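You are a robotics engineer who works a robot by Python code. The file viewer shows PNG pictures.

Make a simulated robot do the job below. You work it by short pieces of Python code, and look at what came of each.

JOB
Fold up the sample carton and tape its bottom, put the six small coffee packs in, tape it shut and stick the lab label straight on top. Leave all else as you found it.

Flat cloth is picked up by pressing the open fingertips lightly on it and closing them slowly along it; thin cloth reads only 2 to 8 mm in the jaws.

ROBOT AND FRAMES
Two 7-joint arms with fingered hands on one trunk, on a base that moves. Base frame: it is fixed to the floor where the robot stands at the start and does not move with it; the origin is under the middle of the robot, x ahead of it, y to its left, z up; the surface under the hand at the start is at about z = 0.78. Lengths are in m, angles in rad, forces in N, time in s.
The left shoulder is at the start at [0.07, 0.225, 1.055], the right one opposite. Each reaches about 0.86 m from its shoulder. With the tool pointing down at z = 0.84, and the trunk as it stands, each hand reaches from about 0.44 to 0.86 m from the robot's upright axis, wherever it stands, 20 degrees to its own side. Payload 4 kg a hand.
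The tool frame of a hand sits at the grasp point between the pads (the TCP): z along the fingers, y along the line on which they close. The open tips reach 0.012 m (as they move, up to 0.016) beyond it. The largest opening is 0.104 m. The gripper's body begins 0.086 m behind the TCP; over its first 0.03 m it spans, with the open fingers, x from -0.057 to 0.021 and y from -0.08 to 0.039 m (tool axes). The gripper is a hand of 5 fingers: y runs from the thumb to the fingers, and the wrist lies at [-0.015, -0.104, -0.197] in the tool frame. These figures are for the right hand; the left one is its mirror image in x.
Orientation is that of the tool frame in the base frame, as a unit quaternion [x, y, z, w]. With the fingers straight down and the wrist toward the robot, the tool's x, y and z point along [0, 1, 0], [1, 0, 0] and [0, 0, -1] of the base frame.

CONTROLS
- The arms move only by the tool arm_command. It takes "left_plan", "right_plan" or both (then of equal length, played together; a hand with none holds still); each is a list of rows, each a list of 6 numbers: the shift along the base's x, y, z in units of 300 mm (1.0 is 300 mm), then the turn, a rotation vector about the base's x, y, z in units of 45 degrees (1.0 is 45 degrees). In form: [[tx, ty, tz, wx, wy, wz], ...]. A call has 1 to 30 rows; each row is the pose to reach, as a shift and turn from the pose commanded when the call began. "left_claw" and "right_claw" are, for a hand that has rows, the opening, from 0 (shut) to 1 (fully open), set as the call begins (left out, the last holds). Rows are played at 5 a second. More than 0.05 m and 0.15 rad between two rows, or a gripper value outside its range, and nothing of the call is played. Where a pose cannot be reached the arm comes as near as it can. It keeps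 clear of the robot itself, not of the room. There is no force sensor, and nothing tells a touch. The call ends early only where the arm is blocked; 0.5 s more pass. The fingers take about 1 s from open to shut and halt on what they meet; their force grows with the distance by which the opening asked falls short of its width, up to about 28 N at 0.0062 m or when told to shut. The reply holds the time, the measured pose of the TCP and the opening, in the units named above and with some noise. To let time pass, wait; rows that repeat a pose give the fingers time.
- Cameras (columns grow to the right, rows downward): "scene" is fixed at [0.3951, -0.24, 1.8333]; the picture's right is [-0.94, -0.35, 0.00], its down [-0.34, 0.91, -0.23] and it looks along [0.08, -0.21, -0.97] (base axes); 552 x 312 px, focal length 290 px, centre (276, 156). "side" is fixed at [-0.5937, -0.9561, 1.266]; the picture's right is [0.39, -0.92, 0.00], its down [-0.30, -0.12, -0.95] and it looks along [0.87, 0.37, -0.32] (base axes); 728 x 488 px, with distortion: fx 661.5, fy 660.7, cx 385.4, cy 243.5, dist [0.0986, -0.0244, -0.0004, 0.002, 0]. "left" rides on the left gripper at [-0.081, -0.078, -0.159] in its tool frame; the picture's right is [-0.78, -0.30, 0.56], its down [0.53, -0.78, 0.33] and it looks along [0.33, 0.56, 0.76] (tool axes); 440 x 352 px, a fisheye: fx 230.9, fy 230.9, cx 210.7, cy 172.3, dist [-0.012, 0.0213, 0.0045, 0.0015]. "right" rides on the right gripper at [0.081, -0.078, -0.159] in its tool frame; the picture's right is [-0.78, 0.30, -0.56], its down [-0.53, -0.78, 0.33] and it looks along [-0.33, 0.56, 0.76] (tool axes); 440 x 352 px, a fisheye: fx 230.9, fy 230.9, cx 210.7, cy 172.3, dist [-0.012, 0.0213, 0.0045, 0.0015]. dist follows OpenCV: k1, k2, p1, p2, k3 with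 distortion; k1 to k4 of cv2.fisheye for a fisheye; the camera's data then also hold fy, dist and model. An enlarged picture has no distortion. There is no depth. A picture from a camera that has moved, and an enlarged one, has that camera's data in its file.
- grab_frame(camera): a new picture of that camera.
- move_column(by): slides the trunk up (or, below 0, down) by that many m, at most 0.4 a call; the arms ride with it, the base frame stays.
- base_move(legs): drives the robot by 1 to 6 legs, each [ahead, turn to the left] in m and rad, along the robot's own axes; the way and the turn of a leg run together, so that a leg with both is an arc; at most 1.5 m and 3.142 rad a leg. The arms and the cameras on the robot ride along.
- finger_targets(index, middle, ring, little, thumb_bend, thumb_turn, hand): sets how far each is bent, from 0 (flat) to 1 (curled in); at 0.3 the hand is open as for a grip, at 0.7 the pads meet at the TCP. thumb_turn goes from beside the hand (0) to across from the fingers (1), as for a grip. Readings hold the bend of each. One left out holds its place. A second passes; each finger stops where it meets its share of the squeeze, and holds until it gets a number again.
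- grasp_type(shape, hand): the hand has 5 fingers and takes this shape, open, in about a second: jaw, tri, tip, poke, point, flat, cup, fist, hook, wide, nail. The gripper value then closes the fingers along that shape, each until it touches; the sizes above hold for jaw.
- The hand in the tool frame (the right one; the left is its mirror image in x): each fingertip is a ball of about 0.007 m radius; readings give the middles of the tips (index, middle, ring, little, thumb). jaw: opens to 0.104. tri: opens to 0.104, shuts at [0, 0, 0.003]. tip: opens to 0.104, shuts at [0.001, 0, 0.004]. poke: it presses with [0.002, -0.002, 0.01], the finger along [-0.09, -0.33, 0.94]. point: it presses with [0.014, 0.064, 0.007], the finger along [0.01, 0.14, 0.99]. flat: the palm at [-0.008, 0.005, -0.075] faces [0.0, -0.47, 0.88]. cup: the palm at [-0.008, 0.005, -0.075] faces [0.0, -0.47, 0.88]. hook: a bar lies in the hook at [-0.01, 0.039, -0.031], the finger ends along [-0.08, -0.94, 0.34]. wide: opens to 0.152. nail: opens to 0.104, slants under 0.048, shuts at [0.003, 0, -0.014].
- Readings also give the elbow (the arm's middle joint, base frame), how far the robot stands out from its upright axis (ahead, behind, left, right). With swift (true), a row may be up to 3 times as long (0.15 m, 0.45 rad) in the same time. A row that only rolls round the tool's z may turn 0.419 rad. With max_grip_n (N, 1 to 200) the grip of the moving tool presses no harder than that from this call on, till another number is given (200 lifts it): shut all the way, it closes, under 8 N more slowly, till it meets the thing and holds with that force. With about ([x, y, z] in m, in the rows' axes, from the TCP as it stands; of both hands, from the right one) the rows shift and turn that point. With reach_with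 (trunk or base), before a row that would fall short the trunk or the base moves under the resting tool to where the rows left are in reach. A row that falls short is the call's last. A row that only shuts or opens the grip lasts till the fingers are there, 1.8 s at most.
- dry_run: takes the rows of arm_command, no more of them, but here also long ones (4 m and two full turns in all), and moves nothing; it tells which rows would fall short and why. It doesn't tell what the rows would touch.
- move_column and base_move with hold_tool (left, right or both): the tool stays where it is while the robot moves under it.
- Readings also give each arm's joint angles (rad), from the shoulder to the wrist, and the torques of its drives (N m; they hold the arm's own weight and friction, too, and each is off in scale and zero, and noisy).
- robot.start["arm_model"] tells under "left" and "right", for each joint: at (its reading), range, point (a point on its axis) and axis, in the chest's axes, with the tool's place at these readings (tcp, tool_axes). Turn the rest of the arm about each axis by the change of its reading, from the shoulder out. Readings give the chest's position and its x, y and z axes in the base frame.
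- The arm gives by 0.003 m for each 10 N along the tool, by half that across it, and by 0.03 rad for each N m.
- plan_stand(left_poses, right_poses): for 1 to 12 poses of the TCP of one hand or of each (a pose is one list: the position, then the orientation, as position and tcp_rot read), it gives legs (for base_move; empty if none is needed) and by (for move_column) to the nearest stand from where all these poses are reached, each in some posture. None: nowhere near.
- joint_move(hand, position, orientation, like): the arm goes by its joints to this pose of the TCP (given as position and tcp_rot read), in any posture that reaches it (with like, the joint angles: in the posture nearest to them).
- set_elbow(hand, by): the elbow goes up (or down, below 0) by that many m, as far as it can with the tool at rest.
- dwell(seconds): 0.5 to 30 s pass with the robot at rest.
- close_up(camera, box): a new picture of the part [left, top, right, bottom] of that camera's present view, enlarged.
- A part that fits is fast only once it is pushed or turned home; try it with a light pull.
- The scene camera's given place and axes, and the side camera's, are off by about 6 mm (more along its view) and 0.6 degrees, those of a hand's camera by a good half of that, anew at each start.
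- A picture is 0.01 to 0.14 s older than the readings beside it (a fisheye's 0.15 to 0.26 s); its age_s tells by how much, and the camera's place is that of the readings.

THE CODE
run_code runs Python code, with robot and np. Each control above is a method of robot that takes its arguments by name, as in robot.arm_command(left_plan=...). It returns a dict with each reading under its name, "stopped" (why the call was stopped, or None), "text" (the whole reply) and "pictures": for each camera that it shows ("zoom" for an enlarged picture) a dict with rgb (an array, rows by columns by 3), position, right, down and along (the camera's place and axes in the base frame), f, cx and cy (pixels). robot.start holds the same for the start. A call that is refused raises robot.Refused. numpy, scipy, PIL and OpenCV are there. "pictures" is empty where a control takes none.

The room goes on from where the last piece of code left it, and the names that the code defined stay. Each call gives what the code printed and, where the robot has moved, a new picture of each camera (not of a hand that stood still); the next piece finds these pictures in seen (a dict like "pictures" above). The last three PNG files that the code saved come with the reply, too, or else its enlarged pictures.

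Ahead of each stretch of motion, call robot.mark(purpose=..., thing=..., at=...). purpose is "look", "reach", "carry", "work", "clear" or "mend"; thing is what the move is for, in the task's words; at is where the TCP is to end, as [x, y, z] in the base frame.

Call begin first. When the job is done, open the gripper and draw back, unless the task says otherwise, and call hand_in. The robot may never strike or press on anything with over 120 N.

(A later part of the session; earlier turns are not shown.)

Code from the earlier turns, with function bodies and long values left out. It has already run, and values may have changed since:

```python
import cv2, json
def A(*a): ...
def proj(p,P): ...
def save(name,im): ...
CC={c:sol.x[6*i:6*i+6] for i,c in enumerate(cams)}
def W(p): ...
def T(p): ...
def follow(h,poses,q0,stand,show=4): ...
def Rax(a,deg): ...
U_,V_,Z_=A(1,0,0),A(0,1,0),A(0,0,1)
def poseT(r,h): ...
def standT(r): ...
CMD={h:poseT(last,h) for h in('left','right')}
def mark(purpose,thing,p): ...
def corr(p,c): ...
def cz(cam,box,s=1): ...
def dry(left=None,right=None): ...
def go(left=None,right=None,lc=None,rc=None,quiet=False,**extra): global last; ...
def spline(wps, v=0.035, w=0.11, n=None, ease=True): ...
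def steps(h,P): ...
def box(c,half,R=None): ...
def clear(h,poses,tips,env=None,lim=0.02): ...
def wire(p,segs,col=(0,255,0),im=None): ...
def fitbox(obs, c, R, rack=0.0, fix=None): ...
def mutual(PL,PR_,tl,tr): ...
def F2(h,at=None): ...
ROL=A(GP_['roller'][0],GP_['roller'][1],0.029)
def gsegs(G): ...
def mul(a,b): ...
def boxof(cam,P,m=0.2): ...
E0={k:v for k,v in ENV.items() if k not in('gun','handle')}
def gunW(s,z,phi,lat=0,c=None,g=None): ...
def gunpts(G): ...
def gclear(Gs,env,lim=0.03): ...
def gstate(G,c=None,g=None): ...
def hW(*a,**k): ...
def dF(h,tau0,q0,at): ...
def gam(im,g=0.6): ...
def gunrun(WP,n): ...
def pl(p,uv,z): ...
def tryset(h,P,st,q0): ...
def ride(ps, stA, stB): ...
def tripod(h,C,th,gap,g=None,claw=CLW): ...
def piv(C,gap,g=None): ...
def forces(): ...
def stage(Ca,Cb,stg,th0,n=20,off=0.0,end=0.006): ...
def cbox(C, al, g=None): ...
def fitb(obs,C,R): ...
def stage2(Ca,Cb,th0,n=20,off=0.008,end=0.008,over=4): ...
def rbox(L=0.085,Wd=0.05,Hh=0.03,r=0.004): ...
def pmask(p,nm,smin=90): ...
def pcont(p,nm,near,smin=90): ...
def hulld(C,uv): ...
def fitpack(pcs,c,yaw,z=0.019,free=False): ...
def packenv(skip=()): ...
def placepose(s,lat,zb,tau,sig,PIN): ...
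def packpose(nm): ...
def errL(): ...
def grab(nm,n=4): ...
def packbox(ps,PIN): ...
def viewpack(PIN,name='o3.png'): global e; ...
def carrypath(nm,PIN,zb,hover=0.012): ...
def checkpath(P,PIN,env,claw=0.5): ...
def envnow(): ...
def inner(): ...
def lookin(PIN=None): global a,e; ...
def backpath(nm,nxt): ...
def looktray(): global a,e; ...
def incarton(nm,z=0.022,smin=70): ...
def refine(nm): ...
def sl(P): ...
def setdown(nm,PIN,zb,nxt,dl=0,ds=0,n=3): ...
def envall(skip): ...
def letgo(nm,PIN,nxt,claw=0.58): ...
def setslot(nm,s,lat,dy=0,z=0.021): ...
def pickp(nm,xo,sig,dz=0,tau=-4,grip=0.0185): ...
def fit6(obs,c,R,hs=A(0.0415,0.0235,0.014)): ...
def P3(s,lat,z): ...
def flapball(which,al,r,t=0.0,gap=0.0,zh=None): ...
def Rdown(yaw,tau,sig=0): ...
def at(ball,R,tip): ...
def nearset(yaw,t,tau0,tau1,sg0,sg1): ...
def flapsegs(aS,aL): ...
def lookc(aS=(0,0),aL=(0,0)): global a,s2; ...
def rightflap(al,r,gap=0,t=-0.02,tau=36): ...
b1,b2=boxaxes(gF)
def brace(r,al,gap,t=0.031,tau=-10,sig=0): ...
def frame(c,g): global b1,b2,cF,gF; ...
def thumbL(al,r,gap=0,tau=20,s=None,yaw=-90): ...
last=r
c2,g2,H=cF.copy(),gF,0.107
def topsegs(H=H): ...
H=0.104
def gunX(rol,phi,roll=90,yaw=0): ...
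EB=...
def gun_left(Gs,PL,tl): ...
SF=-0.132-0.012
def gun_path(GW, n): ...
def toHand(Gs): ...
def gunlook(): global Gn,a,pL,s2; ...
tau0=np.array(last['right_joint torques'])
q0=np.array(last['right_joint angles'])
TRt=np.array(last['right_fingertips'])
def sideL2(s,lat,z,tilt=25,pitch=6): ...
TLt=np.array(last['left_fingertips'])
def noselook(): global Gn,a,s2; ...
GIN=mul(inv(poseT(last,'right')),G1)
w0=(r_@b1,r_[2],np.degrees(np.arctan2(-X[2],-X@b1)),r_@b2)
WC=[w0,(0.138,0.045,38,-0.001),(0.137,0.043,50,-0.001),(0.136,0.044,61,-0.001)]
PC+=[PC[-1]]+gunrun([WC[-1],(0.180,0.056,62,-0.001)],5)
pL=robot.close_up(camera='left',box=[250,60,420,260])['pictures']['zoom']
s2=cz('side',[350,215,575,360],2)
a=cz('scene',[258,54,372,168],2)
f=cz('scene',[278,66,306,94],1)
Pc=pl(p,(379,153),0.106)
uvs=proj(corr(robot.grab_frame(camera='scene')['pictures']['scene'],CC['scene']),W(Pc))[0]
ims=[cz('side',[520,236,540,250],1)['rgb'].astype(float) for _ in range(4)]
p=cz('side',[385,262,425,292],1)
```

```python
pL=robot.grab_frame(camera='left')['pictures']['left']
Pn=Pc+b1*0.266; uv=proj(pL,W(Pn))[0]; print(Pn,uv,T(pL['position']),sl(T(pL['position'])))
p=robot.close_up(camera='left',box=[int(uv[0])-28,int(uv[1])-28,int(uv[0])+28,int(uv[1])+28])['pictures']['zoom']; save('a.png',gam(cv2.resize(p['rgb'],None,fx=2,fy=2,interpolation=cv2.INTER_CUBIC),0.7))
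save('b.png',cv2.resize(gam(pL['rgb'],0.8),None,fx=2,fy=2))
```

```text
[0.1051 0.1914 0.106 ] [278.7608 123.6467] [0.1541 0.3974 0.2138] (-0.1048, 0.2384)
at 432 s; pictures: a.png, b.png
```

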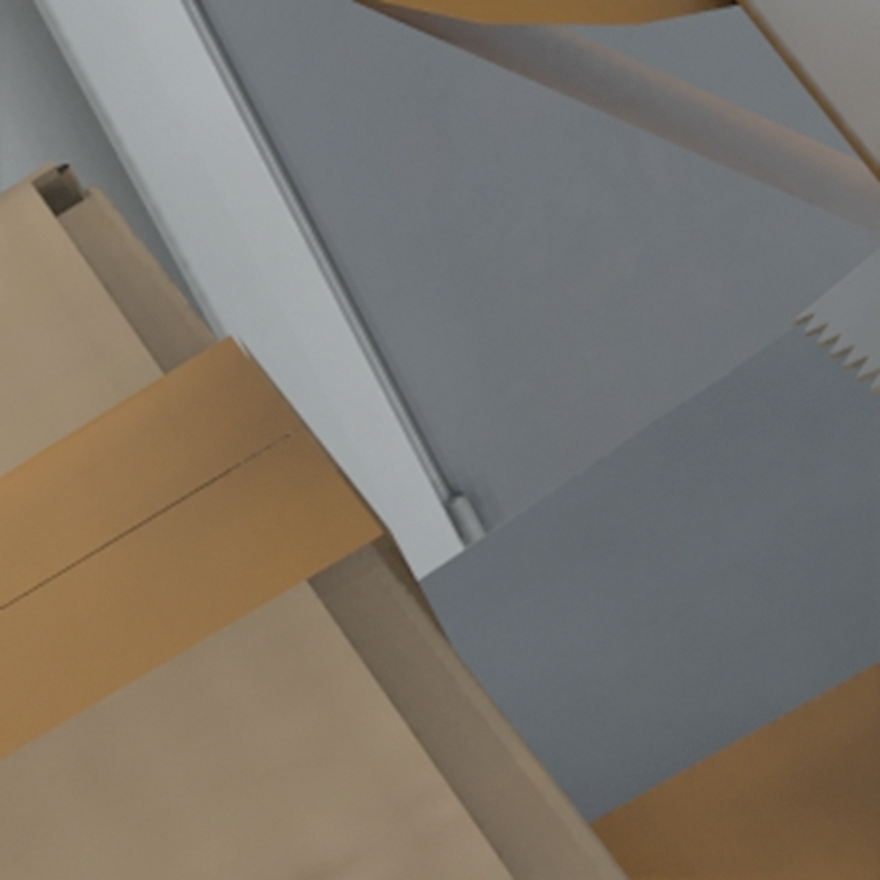

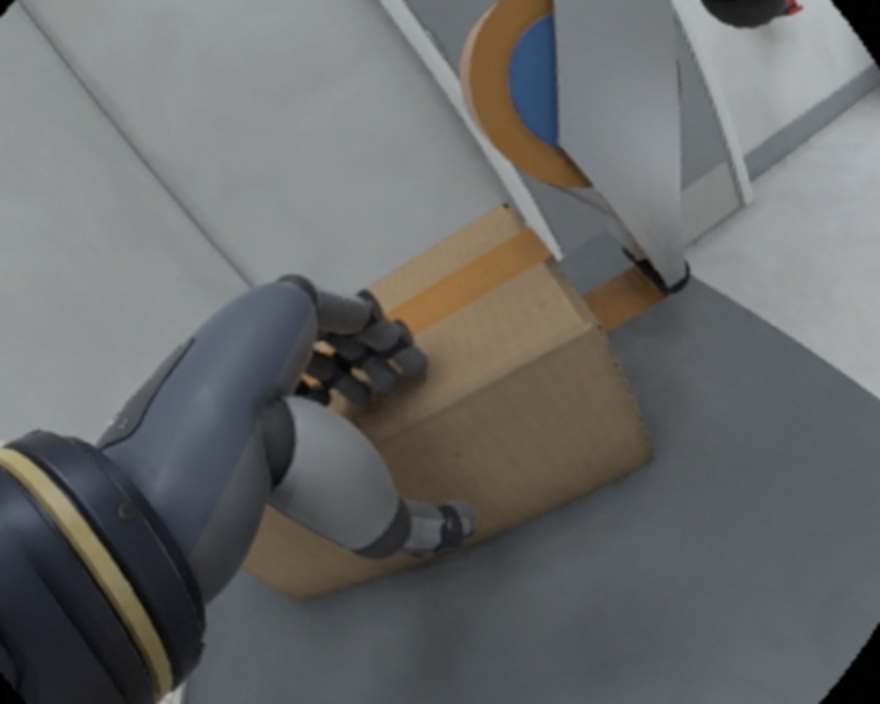

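```python
def boxobs(lst): return [(p,uv,(l*0.0915,-f*0.132,z-0.0515)) for p,uv,f,l,z in lst]
obs=boxobs([(a,(516,57),1,-1,0.103),(a,(299,216),1,1,0.103),(a,(781,344),-1,-1,0.103),(a,(565,518),-1,1,0.103),(a,(543,557),-1,1,0),(s2,(593,899),-1,-1,0),(s2,(1333,619),1,-1,0),(s2,(604,492),-1,-1,0.103)])
cc,RR,_=fitbox(obs,A(c2[0],c2[1],0.0515),Rax(Z_,g2),fix='table')
c2,g2=cc[:2].copy(),RR.as_euler('ZYX',degrees=True)[0]; frame(c2,g2)
EC={'carton':box(A(c2[0],c2[1],H/2),[0.0915,0.132,H/2],Rax(Z_,g2))}; EE={**E0,**EC,**EB}; EE.pop('table')
Gc=mul(CMD['right'],GIN); r0=Gc[0]+Gc[1].apply(ROL); anchor=P3(-0.133,0,0.042); print(r0,anchor)
Gs=gun_path([Gc,gunX((0.008,0.125,0.055),52),gunX((0.0,0.035,0.065),48)],10); PR=toHand(Gs); print(steps('right',PR),np.linalg.norm(Gs[-1][0]+Gs[-1][1].apply(ROL)-anchor))
gclear(Gs,{**E0,**EC,**EB}); clear('right',PR,TRt,{**E0,**EC,**EB},0.04)
q,w_,out=follow('right',PR,last['right_joint angles'],standT(last),show=3); dry(right=PR)
```

```text
centre [0.2343 0.1427 0.0514] yaw,pitch,roll [81.9  0.   0. ] rack 0.0 res mm [-1.8 -1.8 -0.1 -1.8  0.8  0.  -0.2  0.5  0.5  0.6 -0.9  0.8 -0.3 -0.4 -0.2  0.6]
[0.0417 0.1731 0.056 ] [0.1026 0.1613 0.042 ]
(np.float64(0.0239), 0.052) 0.16435865142335215
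gun clearance {}
right clearance {}
right 0 err 0.0000 [-0.54  0.79 -0.39  2.2   0.19  0.85  1.4 ] mrg 0.32 elbow [-0.46  0.03  0.25] wrist [-0.17  0.11  0.17]
right 3 err 0.0000 [-0.64  0.92 -0.35  2.09  0.23  1.19  1.32] mrg 0.42 elbow [-0.47 -0.    0.29] wrist [-0.21  0.07  0.14]
right 6 err 0.0000 [-0.66  1.04 -0.32  2.    0.33  1.38  1.3 ] mrg 0.49 elbow [-0.46 -0.03  0.32] wrist [-0.22  0.02  0.13]
right 9 err 0.0000 [-0.66  1.14 -0.3   1.92  0.41  1.51  1.31] mrg 0.50 elbow [-0.45 -0.05  0.34] wrist [-0.22 -0.02  0.13]
every row is in reach
right fingertips at the last pose, as now bent (base frame): [[0.064, -0.579, 1.045], [0.066, -0.603, 1.034], [0.074, -0.607, 1.023], [0.08, -0.612, 1.015], [0.096, -0.586, 1.059]]
at 432 s; pictures: scene, side
```

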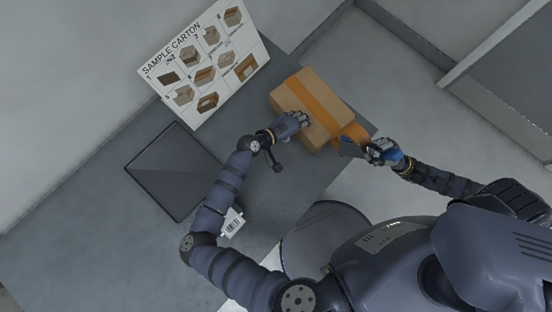

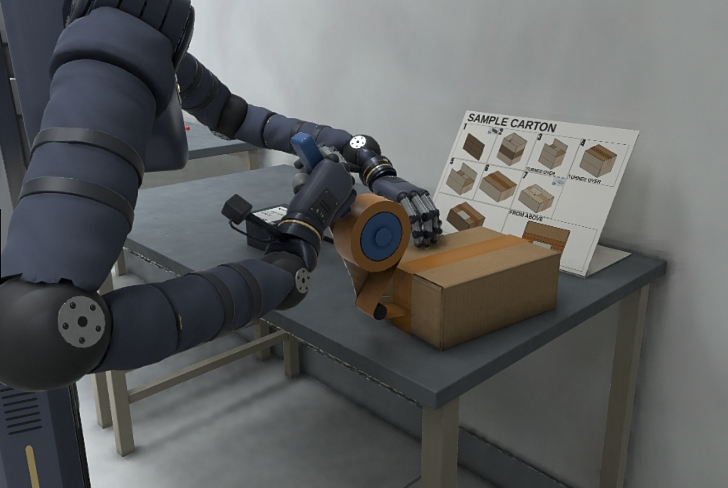

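```python
mark('work','cut the tape',PR[-1][0])
go(right=PR)
s2=cz('side',[300,200,575,385],2); a=cz('scene',[258,54,410,175],2)
save('a.png',gam(s2['rgb'],0.7)); save('b.png',gam(a['rgb'],0.7))
```

```text
t 434.8 stopped None stand [-0.253  0.431 -0.382  0.467]
left p [0.2017 0.2465 0.1004] dp [ 0.9 -1.5  8.4] dR [-1.2 -0.4  0.1] w 0.0631 jaw [0.46, 0.46, 0.46, 0.47, 0.46, 1.0] 
   q [0.791, 0.641, -1.208, 1.602, 1.862, -0.595, -0.948] tau [8.27, 6.33, 1.72, 1.7, -0.46, -0.99, -0.06] elbow [0.15 0.71 0.28]
right p [-0.1142  0.1087  0.2807] dp [-0.7 -0.4 -0.9] dR [-0.1  0.2 -0.4] w 0.0205 fingers [0.85, 0.92, 0.91, 0.89, 0.77, 1.0] 
   q [-0.737, 0.97, -0.106, 1.925, 0.279, 1.443, 1.475] tau [0.96, 10.54, 6.18, 6.47, 0.55, 1.0, -0.27] elbow [-0.48 -0.01  0.32]
at 435 s; pictures: scene, right, side, a.png, b.png
```

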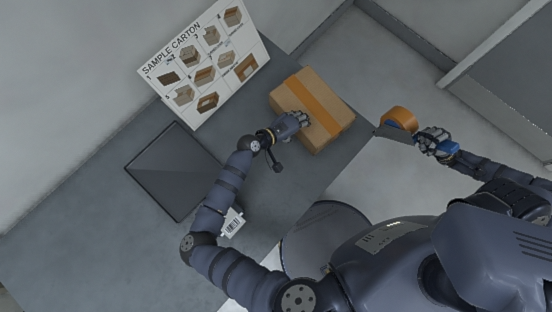

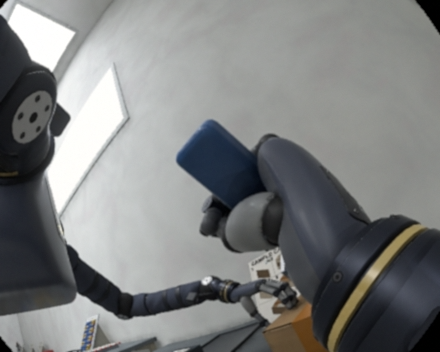

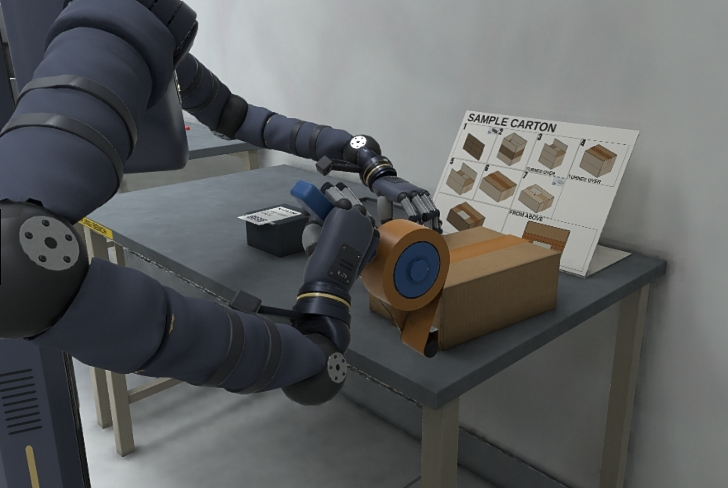

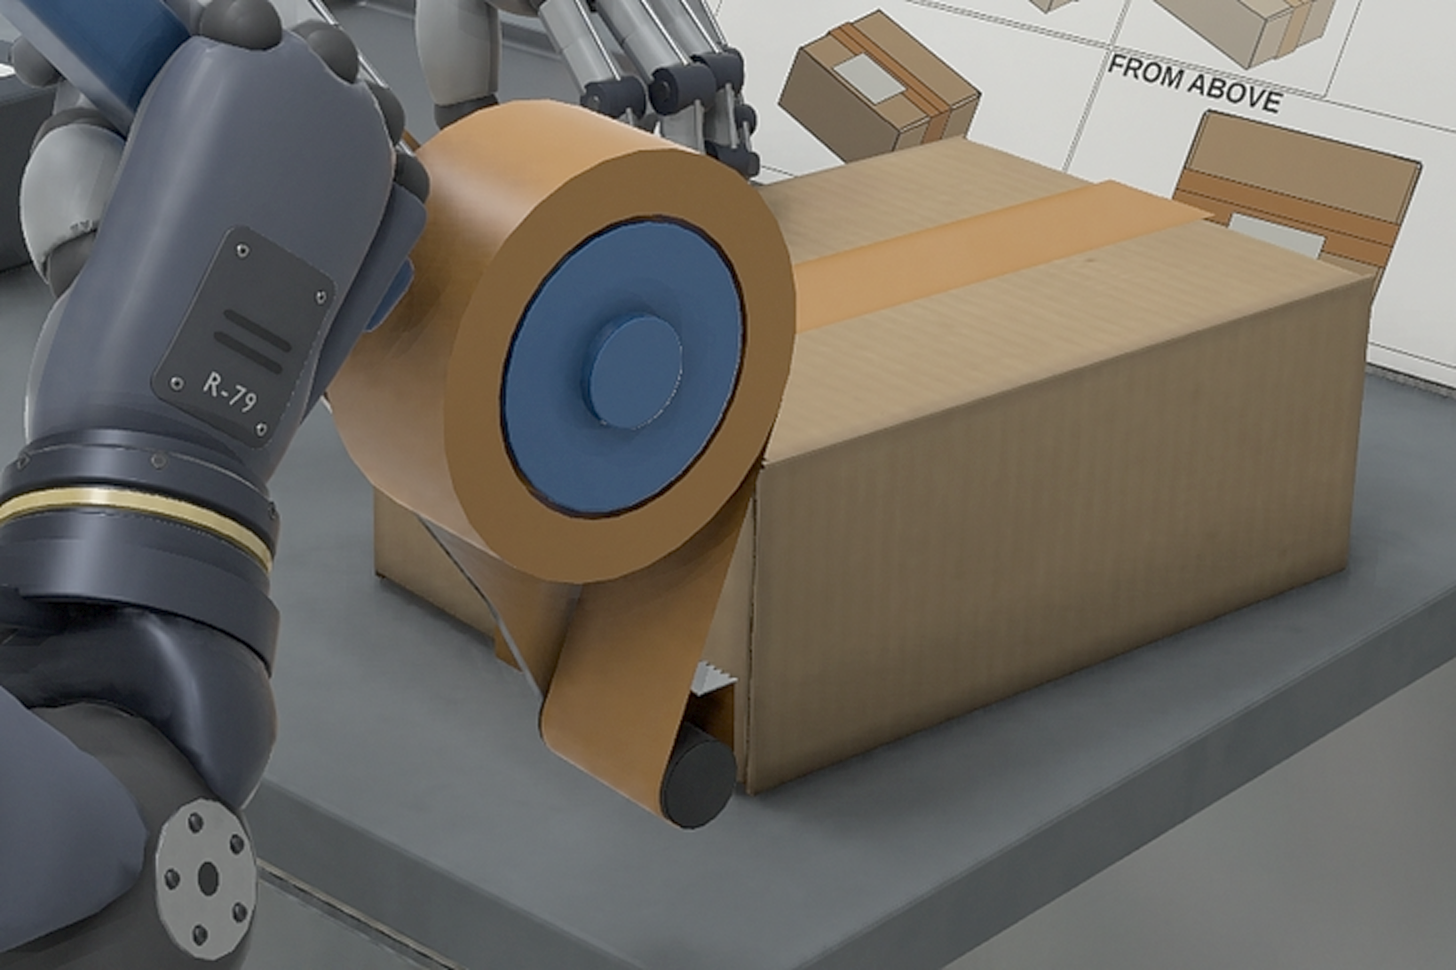

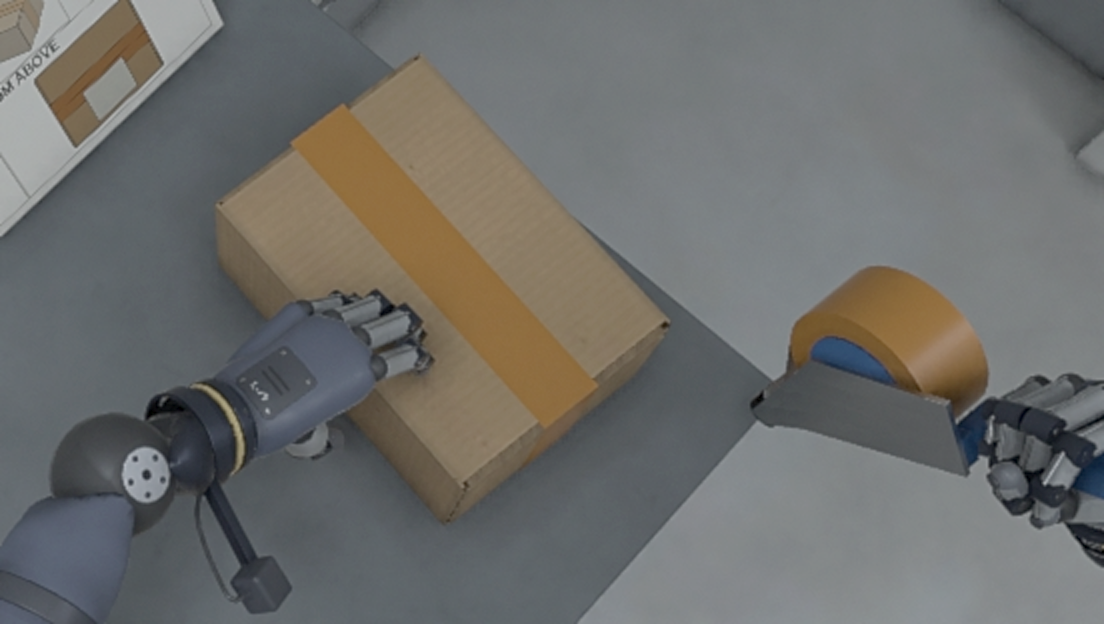

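```python
Gc=mul(CMD['right'],GIN)
Gs=gun_path([Gc,gunX((0.02,0.025,0.145),48),gunX((0.16,0.03,0.165),65),gunX((0.31,0.08,0.16),92)],20); PR=toHand(Gs); print(steps('right',PR))
L0=CMD['left']; L1=(L0[0]+b1*0.056,L0[1]); PLm=[L0]*5+spline([L0,L1],n=13)+[L1]*2
EC2={'carton2':box(A(c2[0],c2[1],H/2)+b1*0.05,[0.0915,0.132,H/2],Rax(Z_,g2))}
gclear(Gs,{**E0,**EC,**EB}); gclear(Gs[6:],EC2); clear('right',PR,TRt,{**E0,**EC,**EB,**EC2},0.04); mutual(PLm,PR,TLt,TRt); gun_left(Gs,PLm,TLt)
mark('mend','tape tail on the far wall',PR[-1][0])
go(left=PLm,right=PR)
s2=cz('side',[330,200,575,385],2); a=cz('scene',[258,54,390,185],2)
save('a.png',gam(s2['rgb'],0.7)); save('b.png',gam(a['rgb'],0.7))
```

```text
(np.float64(0.0399), 0.067)
gun clearance {}
gun clearance {}
right clearance {}
hand to hand (0.235, 18)
gun to left hand (0.145, 14, 'f2')
t 439.3 stopped None stand [-0.253  0.431 -0.382  0.468]
left p [0.1494 0.2545 0.0988] dp [ 4.1 -1.3  6.8] dR [-1.4 -0.3  0.4] w 0.063 jaw [0.46, 0.46, 0.46, 0.47, 0.46, 1.0] 
   q [0.782, 0.71, -1.314, 1.794, 1.691, -0.45, -0.75] tau [5.81, 5.07, 0.4, 2.59, -0.14, -1.63, 0.09] elbow [0.15 0.73 0.28]
right p [0.3807 0.1285 0.401 ] dp [ 1.1  0.3 -0.1] dR [-0.2 -0.7  0.2] w 0.0206 fingers [0.85, 0.92, 0.91, 0.89, 0.77, 1.0] 
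   q [1.103, 0.634, -1.168, 1.41, 0.548, 0.134, 2.135] tau [14.62, 2.79, 13.11, 3.93, 0.02, 1.02, -0.17] elbow [-0.11 -0.07  0.35]
at 439 s; pictures: scene, right, left, side, a.png, b.png
```

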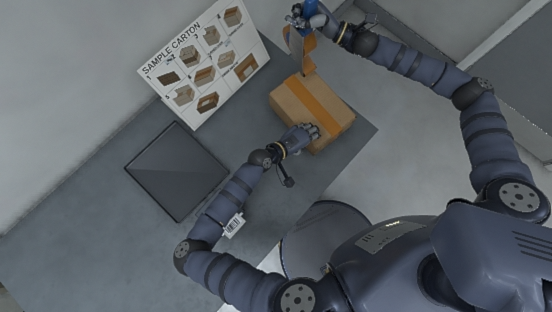

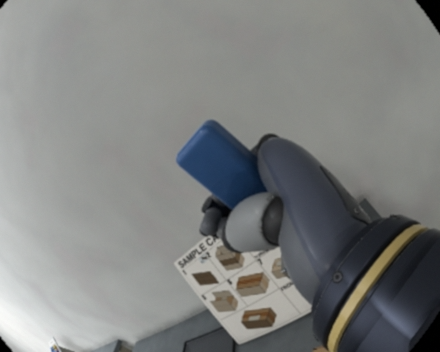

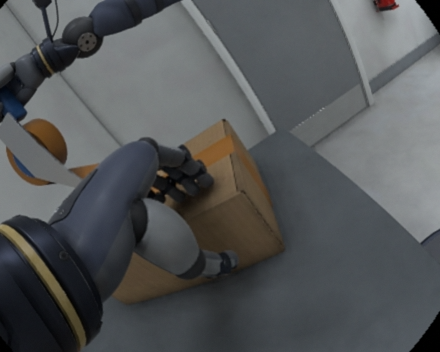

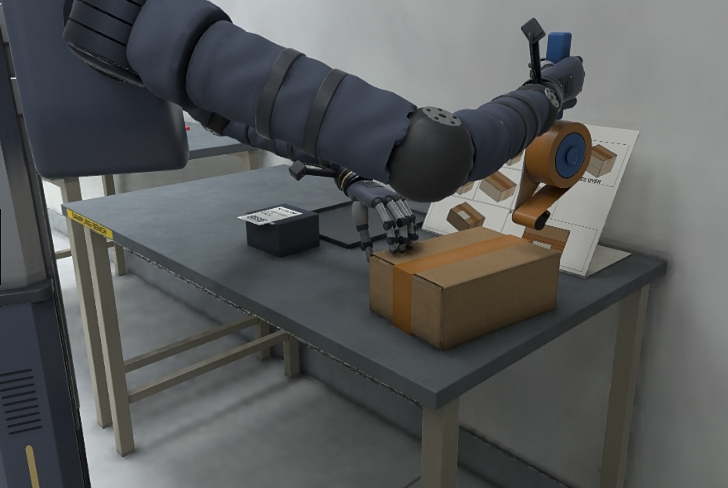

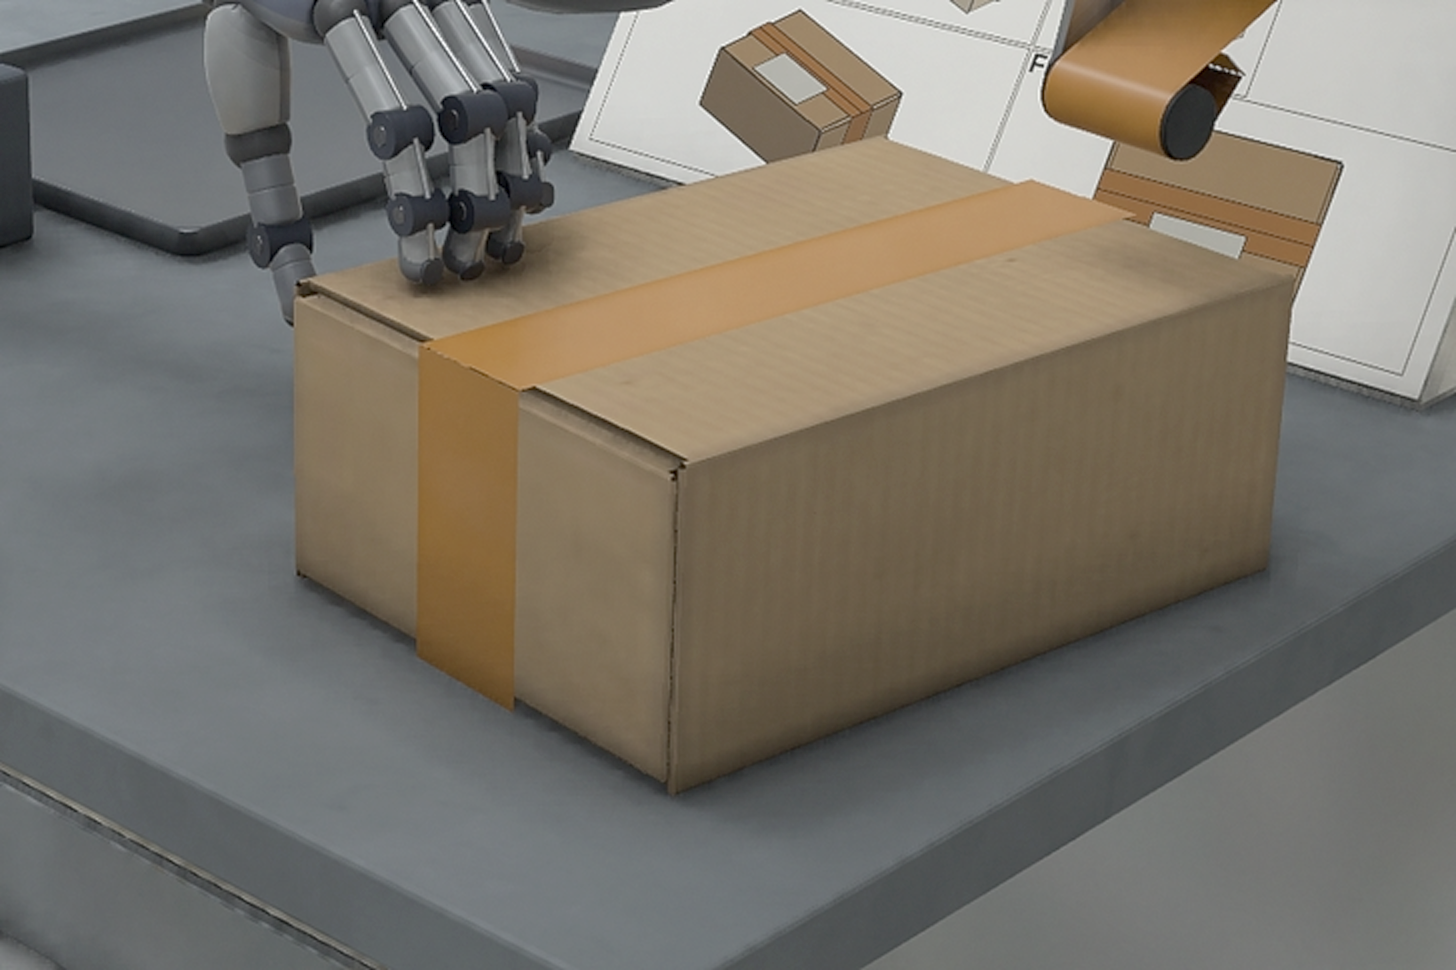

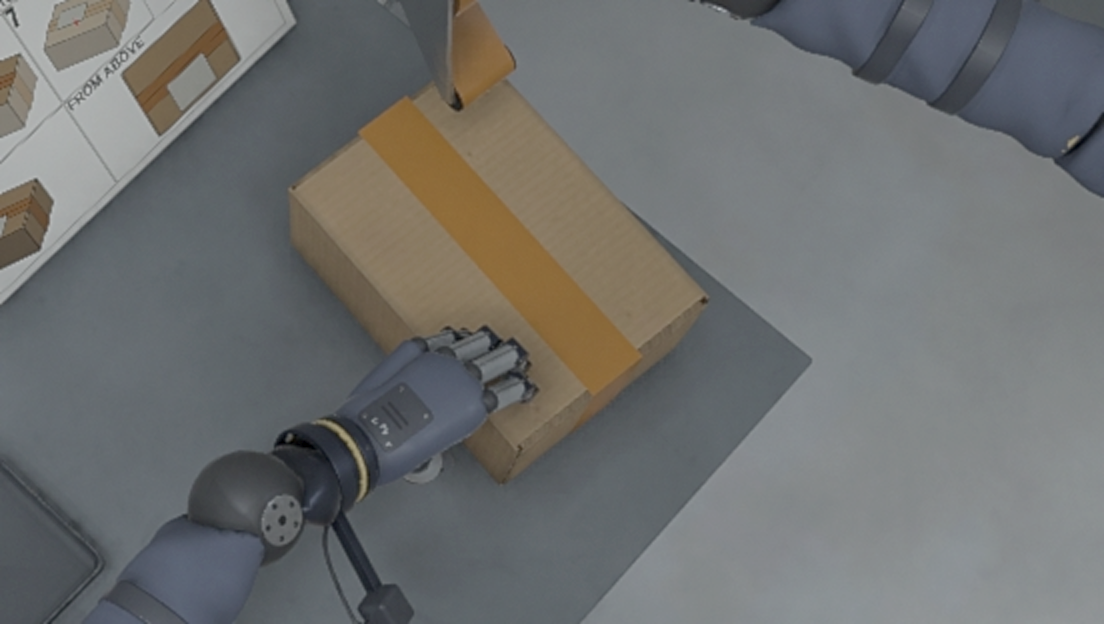

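```python
Gn=mul(poseT(last,'right'),GIN); gstate(Gn)
a=cz('scene',[270,0,350,85],2); s2=cz('side',boxof('side',gunpts(Gn),0.15),2)
save('a.png',wire(a,gsegs(Gn)+topsegs(H),im=gam(a['rgb'],0.8))); save('b.png',wire(s2,gsegs(Gn),im=gam(s2['rgb'],0.8)))
st=standT(last)
for w in [(SF-0.012,0.028,97),(SF-0.012,0.028,100),(SF+0.027,0.03,115),(SF+0.055,0.025,110),(SF+0.045+0.027,0.03,116),(SF+0.045+0.027,0.11,116)]:
    print(w,tryset('right',[hW(*w)],st,last['right_joint angles']))
```

```text
roller s -0.0879 lat -0.0517 z 0.1593 phi 91.3  axis yaw -0.2 tilt 0.1
(-0.15600000000000003, 0.028, 97) (np.float64(0.0), np.float64(0.54), array([ 1.1458,  0.156 , -1.4345,  0.5748,  0.5465,  0.5027,  2.2345]))
(-0.15600000000000003, 0.028, 100) (np.float64(0.0), np.float64(0.4), array([ 1.1904,  0.0883, -1.5433,  0.435 ,  0.5569,  0.5353,  2.3572]))
(-0.11700000000000002, 0.03, 115) (np.float64(0.004), np.float64(0.08), array([ 1.2445, -0.0369, -1.7452,  0.1923,  0.2941,  0.527 ,  2.922 ]))
(-0.08900000000000002, 0.025, 110) (np.float64(0.0), np.float64(0.67), array([ 1.2185,  0.2758, -1.6443,  0.813 ,  0.7123,  0.2946,  2.3288]))
(-0.07200000000000002, 0.03, 116) (np.float64(0.0), np.float64(0.54), array([ 1.3113,  0.2471, -1.8552,  0.7856,  0.8112,  0.2906,  2.464 ]))
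(-0.07200000000000002, 0.11, 116) (np.float64(0.0), np.float64(0.56), array([ 1.5   ,  0.3238, -1.9332,  0.9835,  0.9624,  0.1903,  2.4419]))
at 439 s; pictures: a.png, b.png
```

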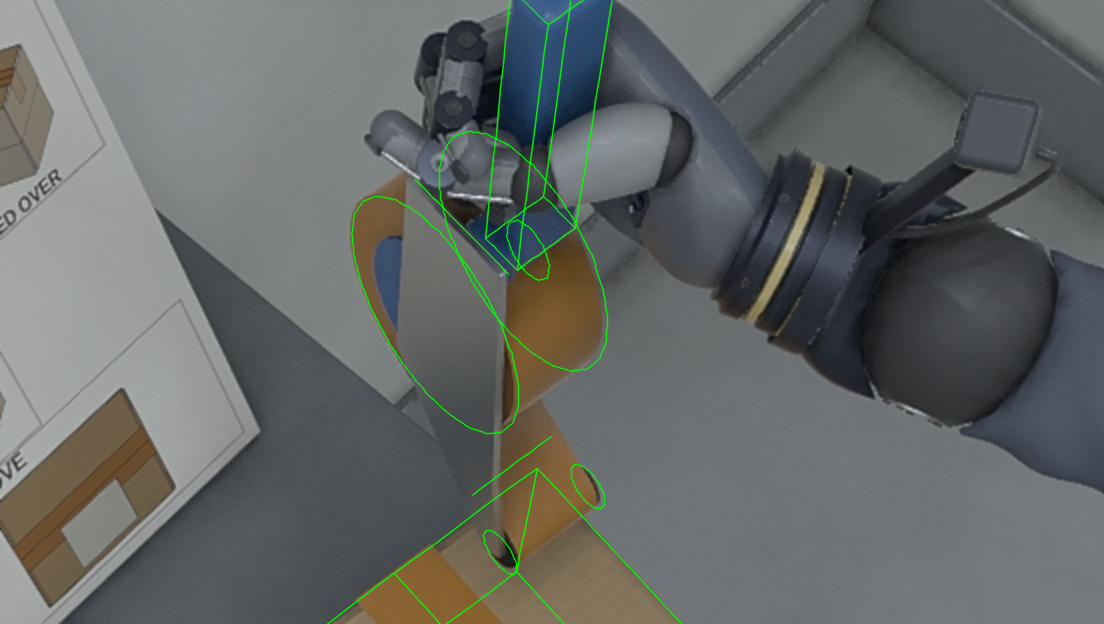

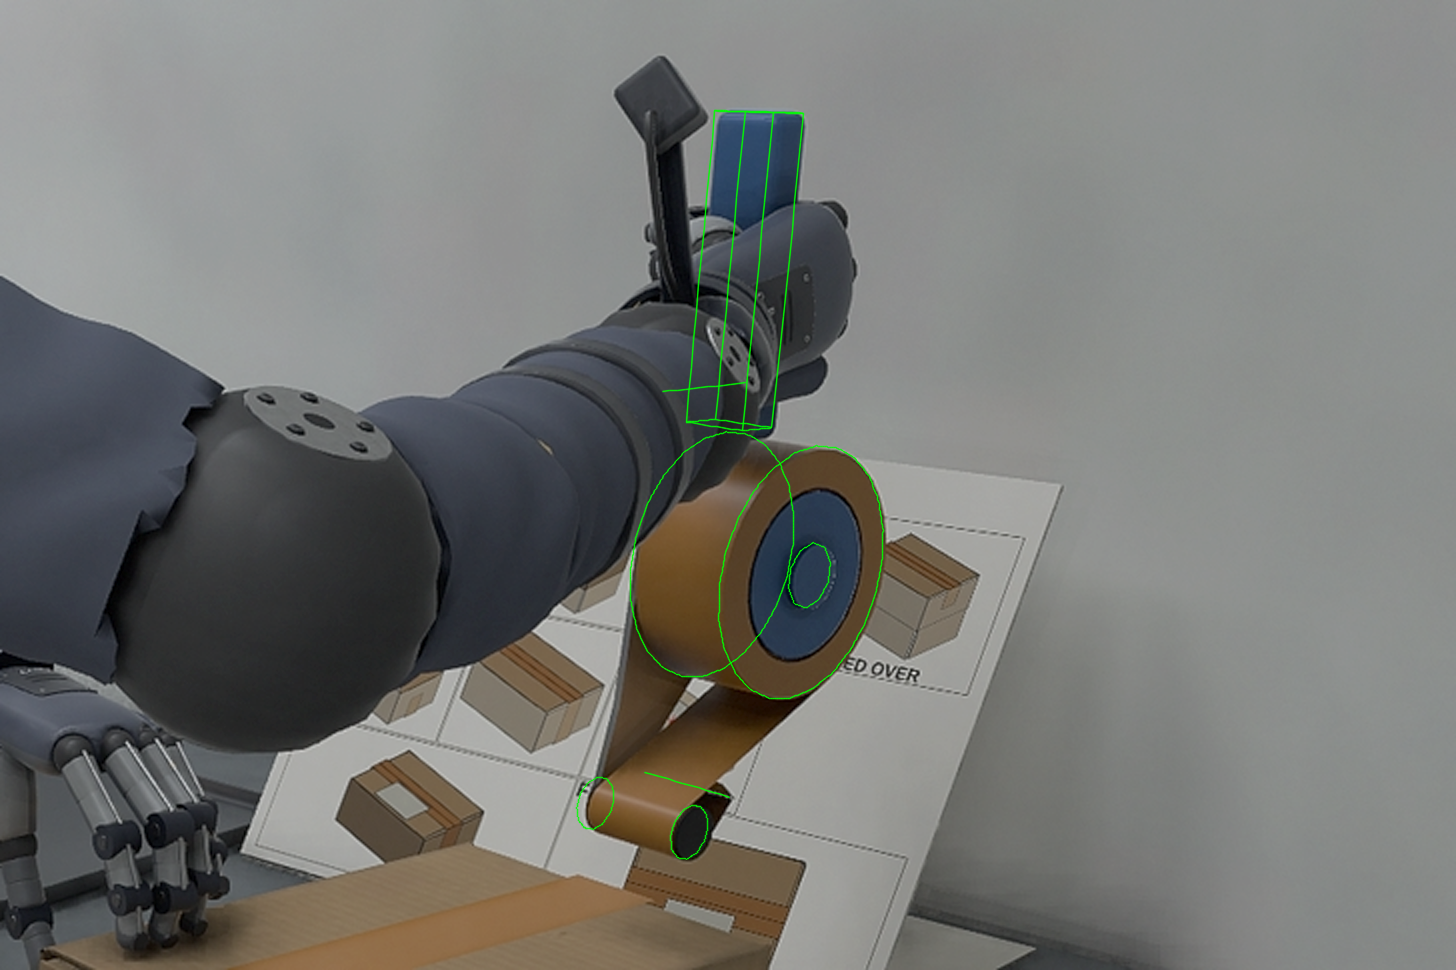

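```python
Gc=mul(CMD['right'],GIN)
Gs=gun_path([Gc,gunW(SF-0.016,0.135,94),gunW(SF-0.014,0.07,96),gunW(SF-0.010,0.028,97)],12); PR=toHand(Gs)+gunrun([(SF-0.010,0.028,97),(SF+0.057,0.026,110)],11); print(steps('right',PR))
gclear(Gs,{**E0,**EC}); gclear([mul(p,GIN) for p in PR],E0)
L0=CMD['left']; L1=(L0[0]+A(0,0,0.018),L0[1]); PLm=[L0]*6+spline([L0,L1],n=4)
mark('mend','carton nudged for the far tail',PR[-1][0])
go(left=PLm,right=PR)
s2=cz('side',[330,200,575,385],2); a=cz('scene',[258,54,390,185],2)
save('a.png',gam(s2['rgb'],0.7)); save('b.png',gam(a['rgb'],0.7))
```

```text
(np.float64(0.0239), 0.025)
gun clearance {'carton': (0.0101, 11), 'table': (0.0181, 11)}
gun clearance {'table': (0.016, 22)}
t 444.6 stopped None stand [-0.252  0.431 -0.382  0.466]
left p [0.1453 0.2565 0.1099] dp [ 0.   0.7 -0.1] dR [-0.1  0.2 -0.2] w 0.0626 jaw [0.46, 0.46, 0.46, 0.47, 0.46, 1.0] 
   q [0.819, 0.721, -1.328, 1.826, 1.651, -0.48, -0.667] tau [12.21, 4.25, 6.83, 3.89, 0.28, 0.87, -0.01] elbow [0.15 0.73 0.29]
right p [0.4622 0.1686 0.2345] dp [ 1.4 -0.  -1.6] dR [-0.5 -0.7  0.3] w 0.0208 fingers [0.85, 0.92, 0.9, 0.89, 0.77, 1.0] 
   q [1.182, 0.284, -1.55, 0.824, 0.545, 0.276, 2.405] tau [16.44, -1.01, 8.69, 1.64, 0.36, 0.88, 0.29] elbow [-0.02  0.02  0.35]
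at 445 s; pictures: scene, right, left, side, a.png, b.png
```

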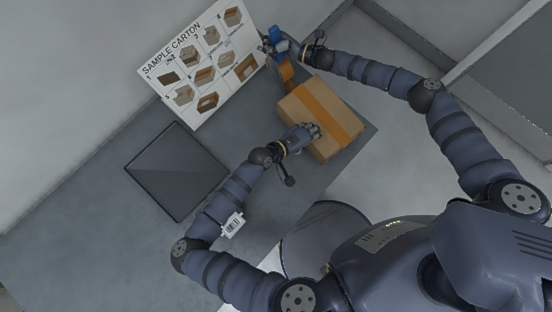

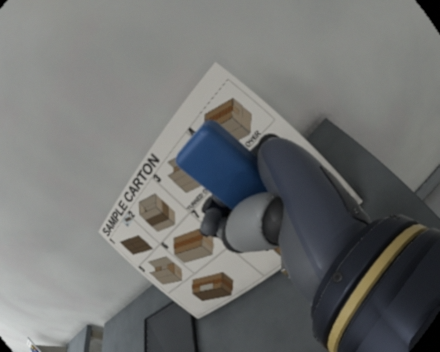

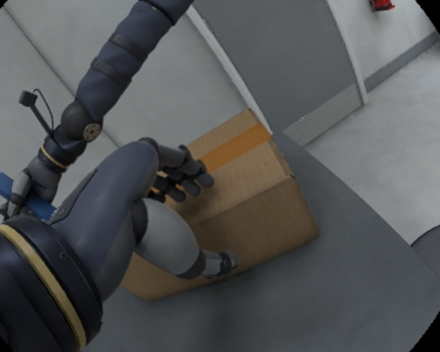

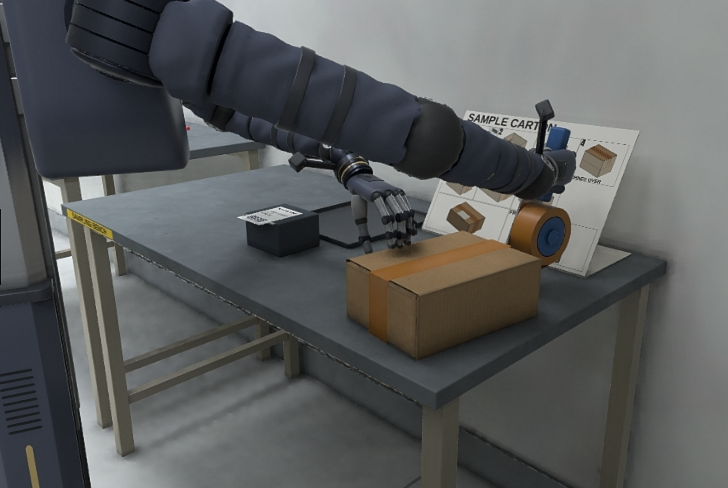

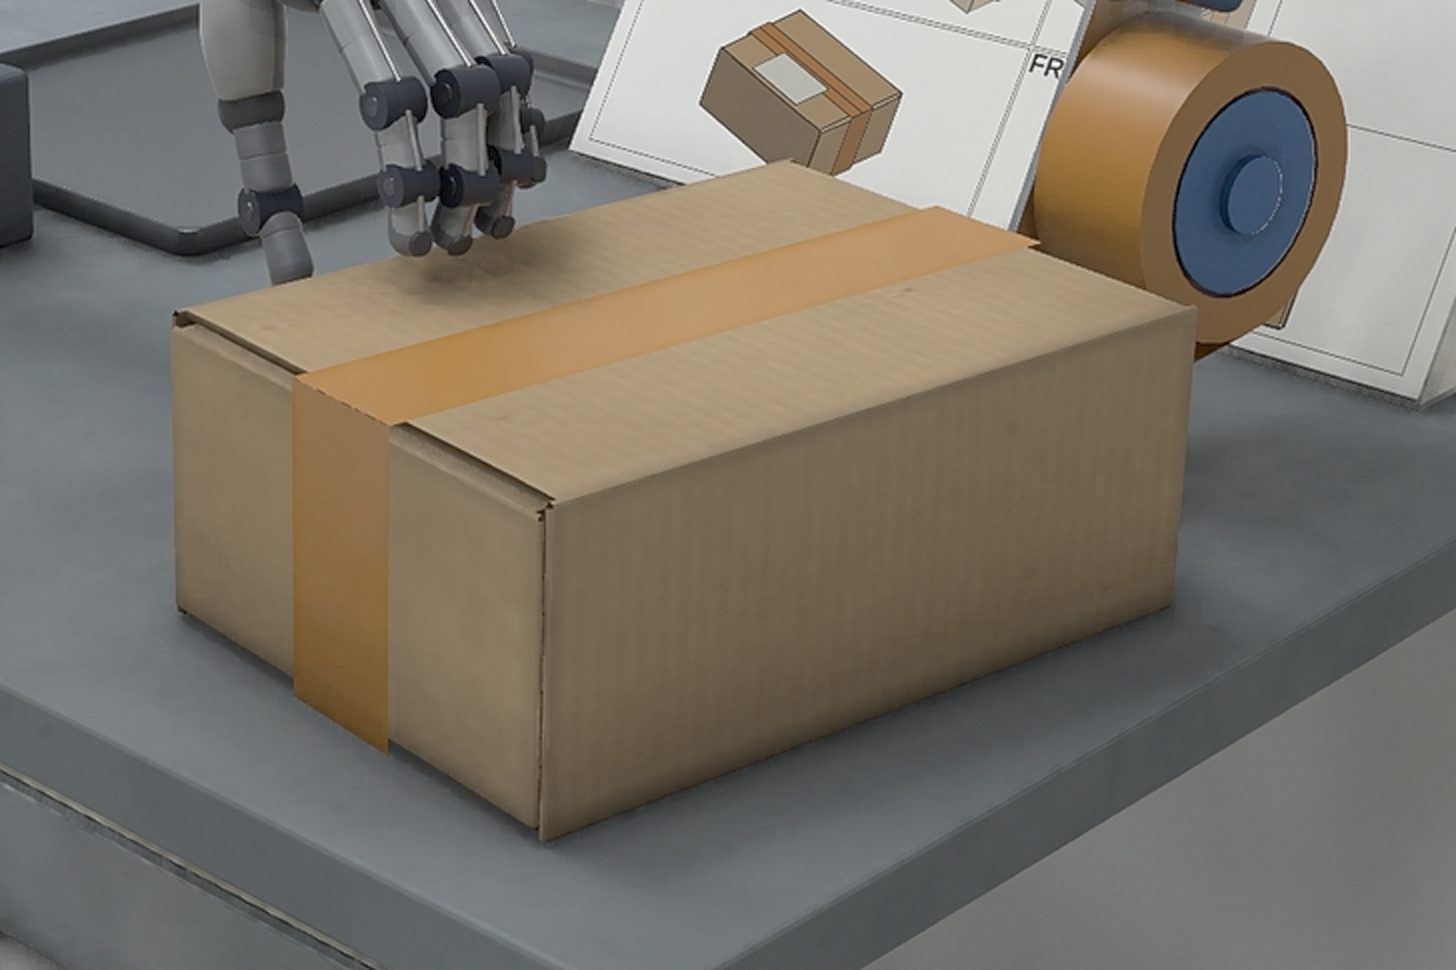

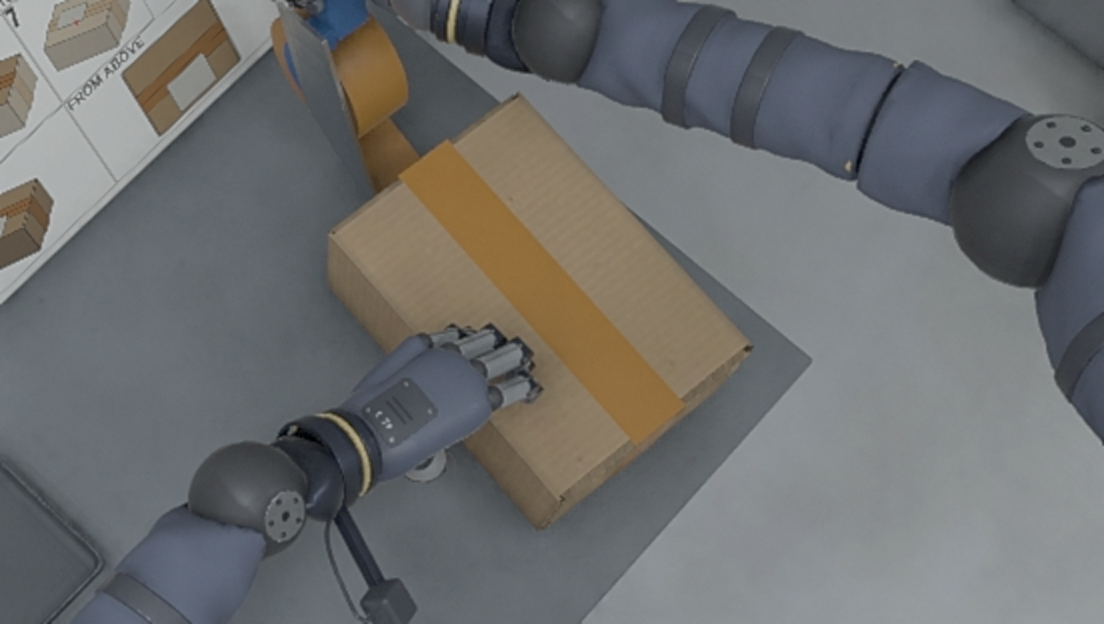

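```python
obs=boxobs([(a,(519,93),1,-1,0.103),(a,(329,234),1,1,0.103),(a,(753,347),-1,-1,0.103),(a,(561,500),-1,1,0.103),(a,(541,530),-1,1,0),(s2,(543,842),-1,-1,0),(s2,(1172,603),1,-1,0),(s2,(549,506),-1,-1,0.103),(s2,(178,613),-1,1,0.002)])
cc,RR,_=fitbox(obs,A(c2[0],c2[1],0.0515)+b1*0.047,Rax(Z_,g2),fix='table')
c2,g2=cc[:2].copy(),RR.as_euler('ZYX',degrees=True)[0]; frame(c2,g2)
EC={'carton':box(A(c2[0],c2[1],H/2),[0.0915,0.132,H/2],Rax(Z_,g2))}
def wof(G):
    r_=G[0]+G[1].apply(ROL)-A(c2[0],c2[1],0); X=G[1].as_matrix()[:,0]; return (r_@b1,r_[2],np.degrees(np.arctan2(-X[2],-X@b1)),r_@b2)
w0=wof(mul(CMD['right'],GIN)); print(np.round(w0,4),'preload',w0[0]-SF)
Gn=mul(poseT(last,'right'),GIN); print(dF('right',tau0,q0,Gn[0]+Gn[1].apply(ROL)))
PR=[CMD['right']]*4+gunrun([w0,(SF+0.032,0.033,116,0.0)],5)
L0=CMD['left']; L1=(L0[0]+A(0,0,-0.020),L0[1]); PLm=spline([L0,L1],n=4)
mark('mend','tape tail on the far wall',PR[-1][0])
go(left=PLm,right=PR)
gunlook(); print(dF('right',tau0,q0,Gn[0]+Gn[1].apply(ROL)),F2('left'))
```

```text
centre [0.1876 0.1494 0.0514] yaw,pitch,roll [81.9  0.   0. ] rack -0.1 res mm [-2.3 -1.6 -0.6 -2.4  0.6  0.4  1.6  1.  -0.1  0.7 -0.6  0.8 -0.1  0.1 -0.4  0.7  0.4 -0.7]
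[ -0.1342   0.026  110.       0.0001] preload 0.009838841643608154
('F(b1,b2,z)', array([ 2.5, -0. ,  1.6]), array([1.4, 1.1, 2.9]))
t 446.8 stopped None stand [-0.252  0.432 -0.382  0.467]
left p [0.1461 0.2559 0.0984] dp [0.8 0.1 8.4] dR [-1.7 -0.3 -0.2] w 0.0627 jaw [0.46, 0.46, 0.46, 0.47, 0.46, 1.0] 
   q [0.791, 0.714, -1.33, 1.799, 1.709, -0.445, -0.764] tau [6.91, 6.18, 1.25, 0.14, -0.67, -0.59, -0.09] elbow [0.15 0.73 0.28]
right p [0.4622 0.1685 0.2303] dp [ 2.4 -0.   2.3] dR [-0.7 -2.8  0.4] w 0.023 fingers [0.86, 0.92, 0.9, 0.88, 0.77, 1.0] 
   q [1.232, 0.286, -1.648, 0.833, 0.56, 0.251, 2.505] tau [14.34, -0.72, 7.29, 1.66, 0.51, 0.53, 0.93] elbow [-0.01  0.01  0.36]
roller s -0.1247 lat -0.0019 z 0.0282 phi 113.1  axis yaw -0.4 tilt 0.3
('F(b1,b2,z)', array([ 8.9, -0.5,  2.6]), array([1.5, 1.1, 2.8])) (array([  0.5,   0.2, -12.4]), array([1.1, 3.2, 2.4]))
at 447 s; pictures: scene, right, left, side, a.png, b.png
```

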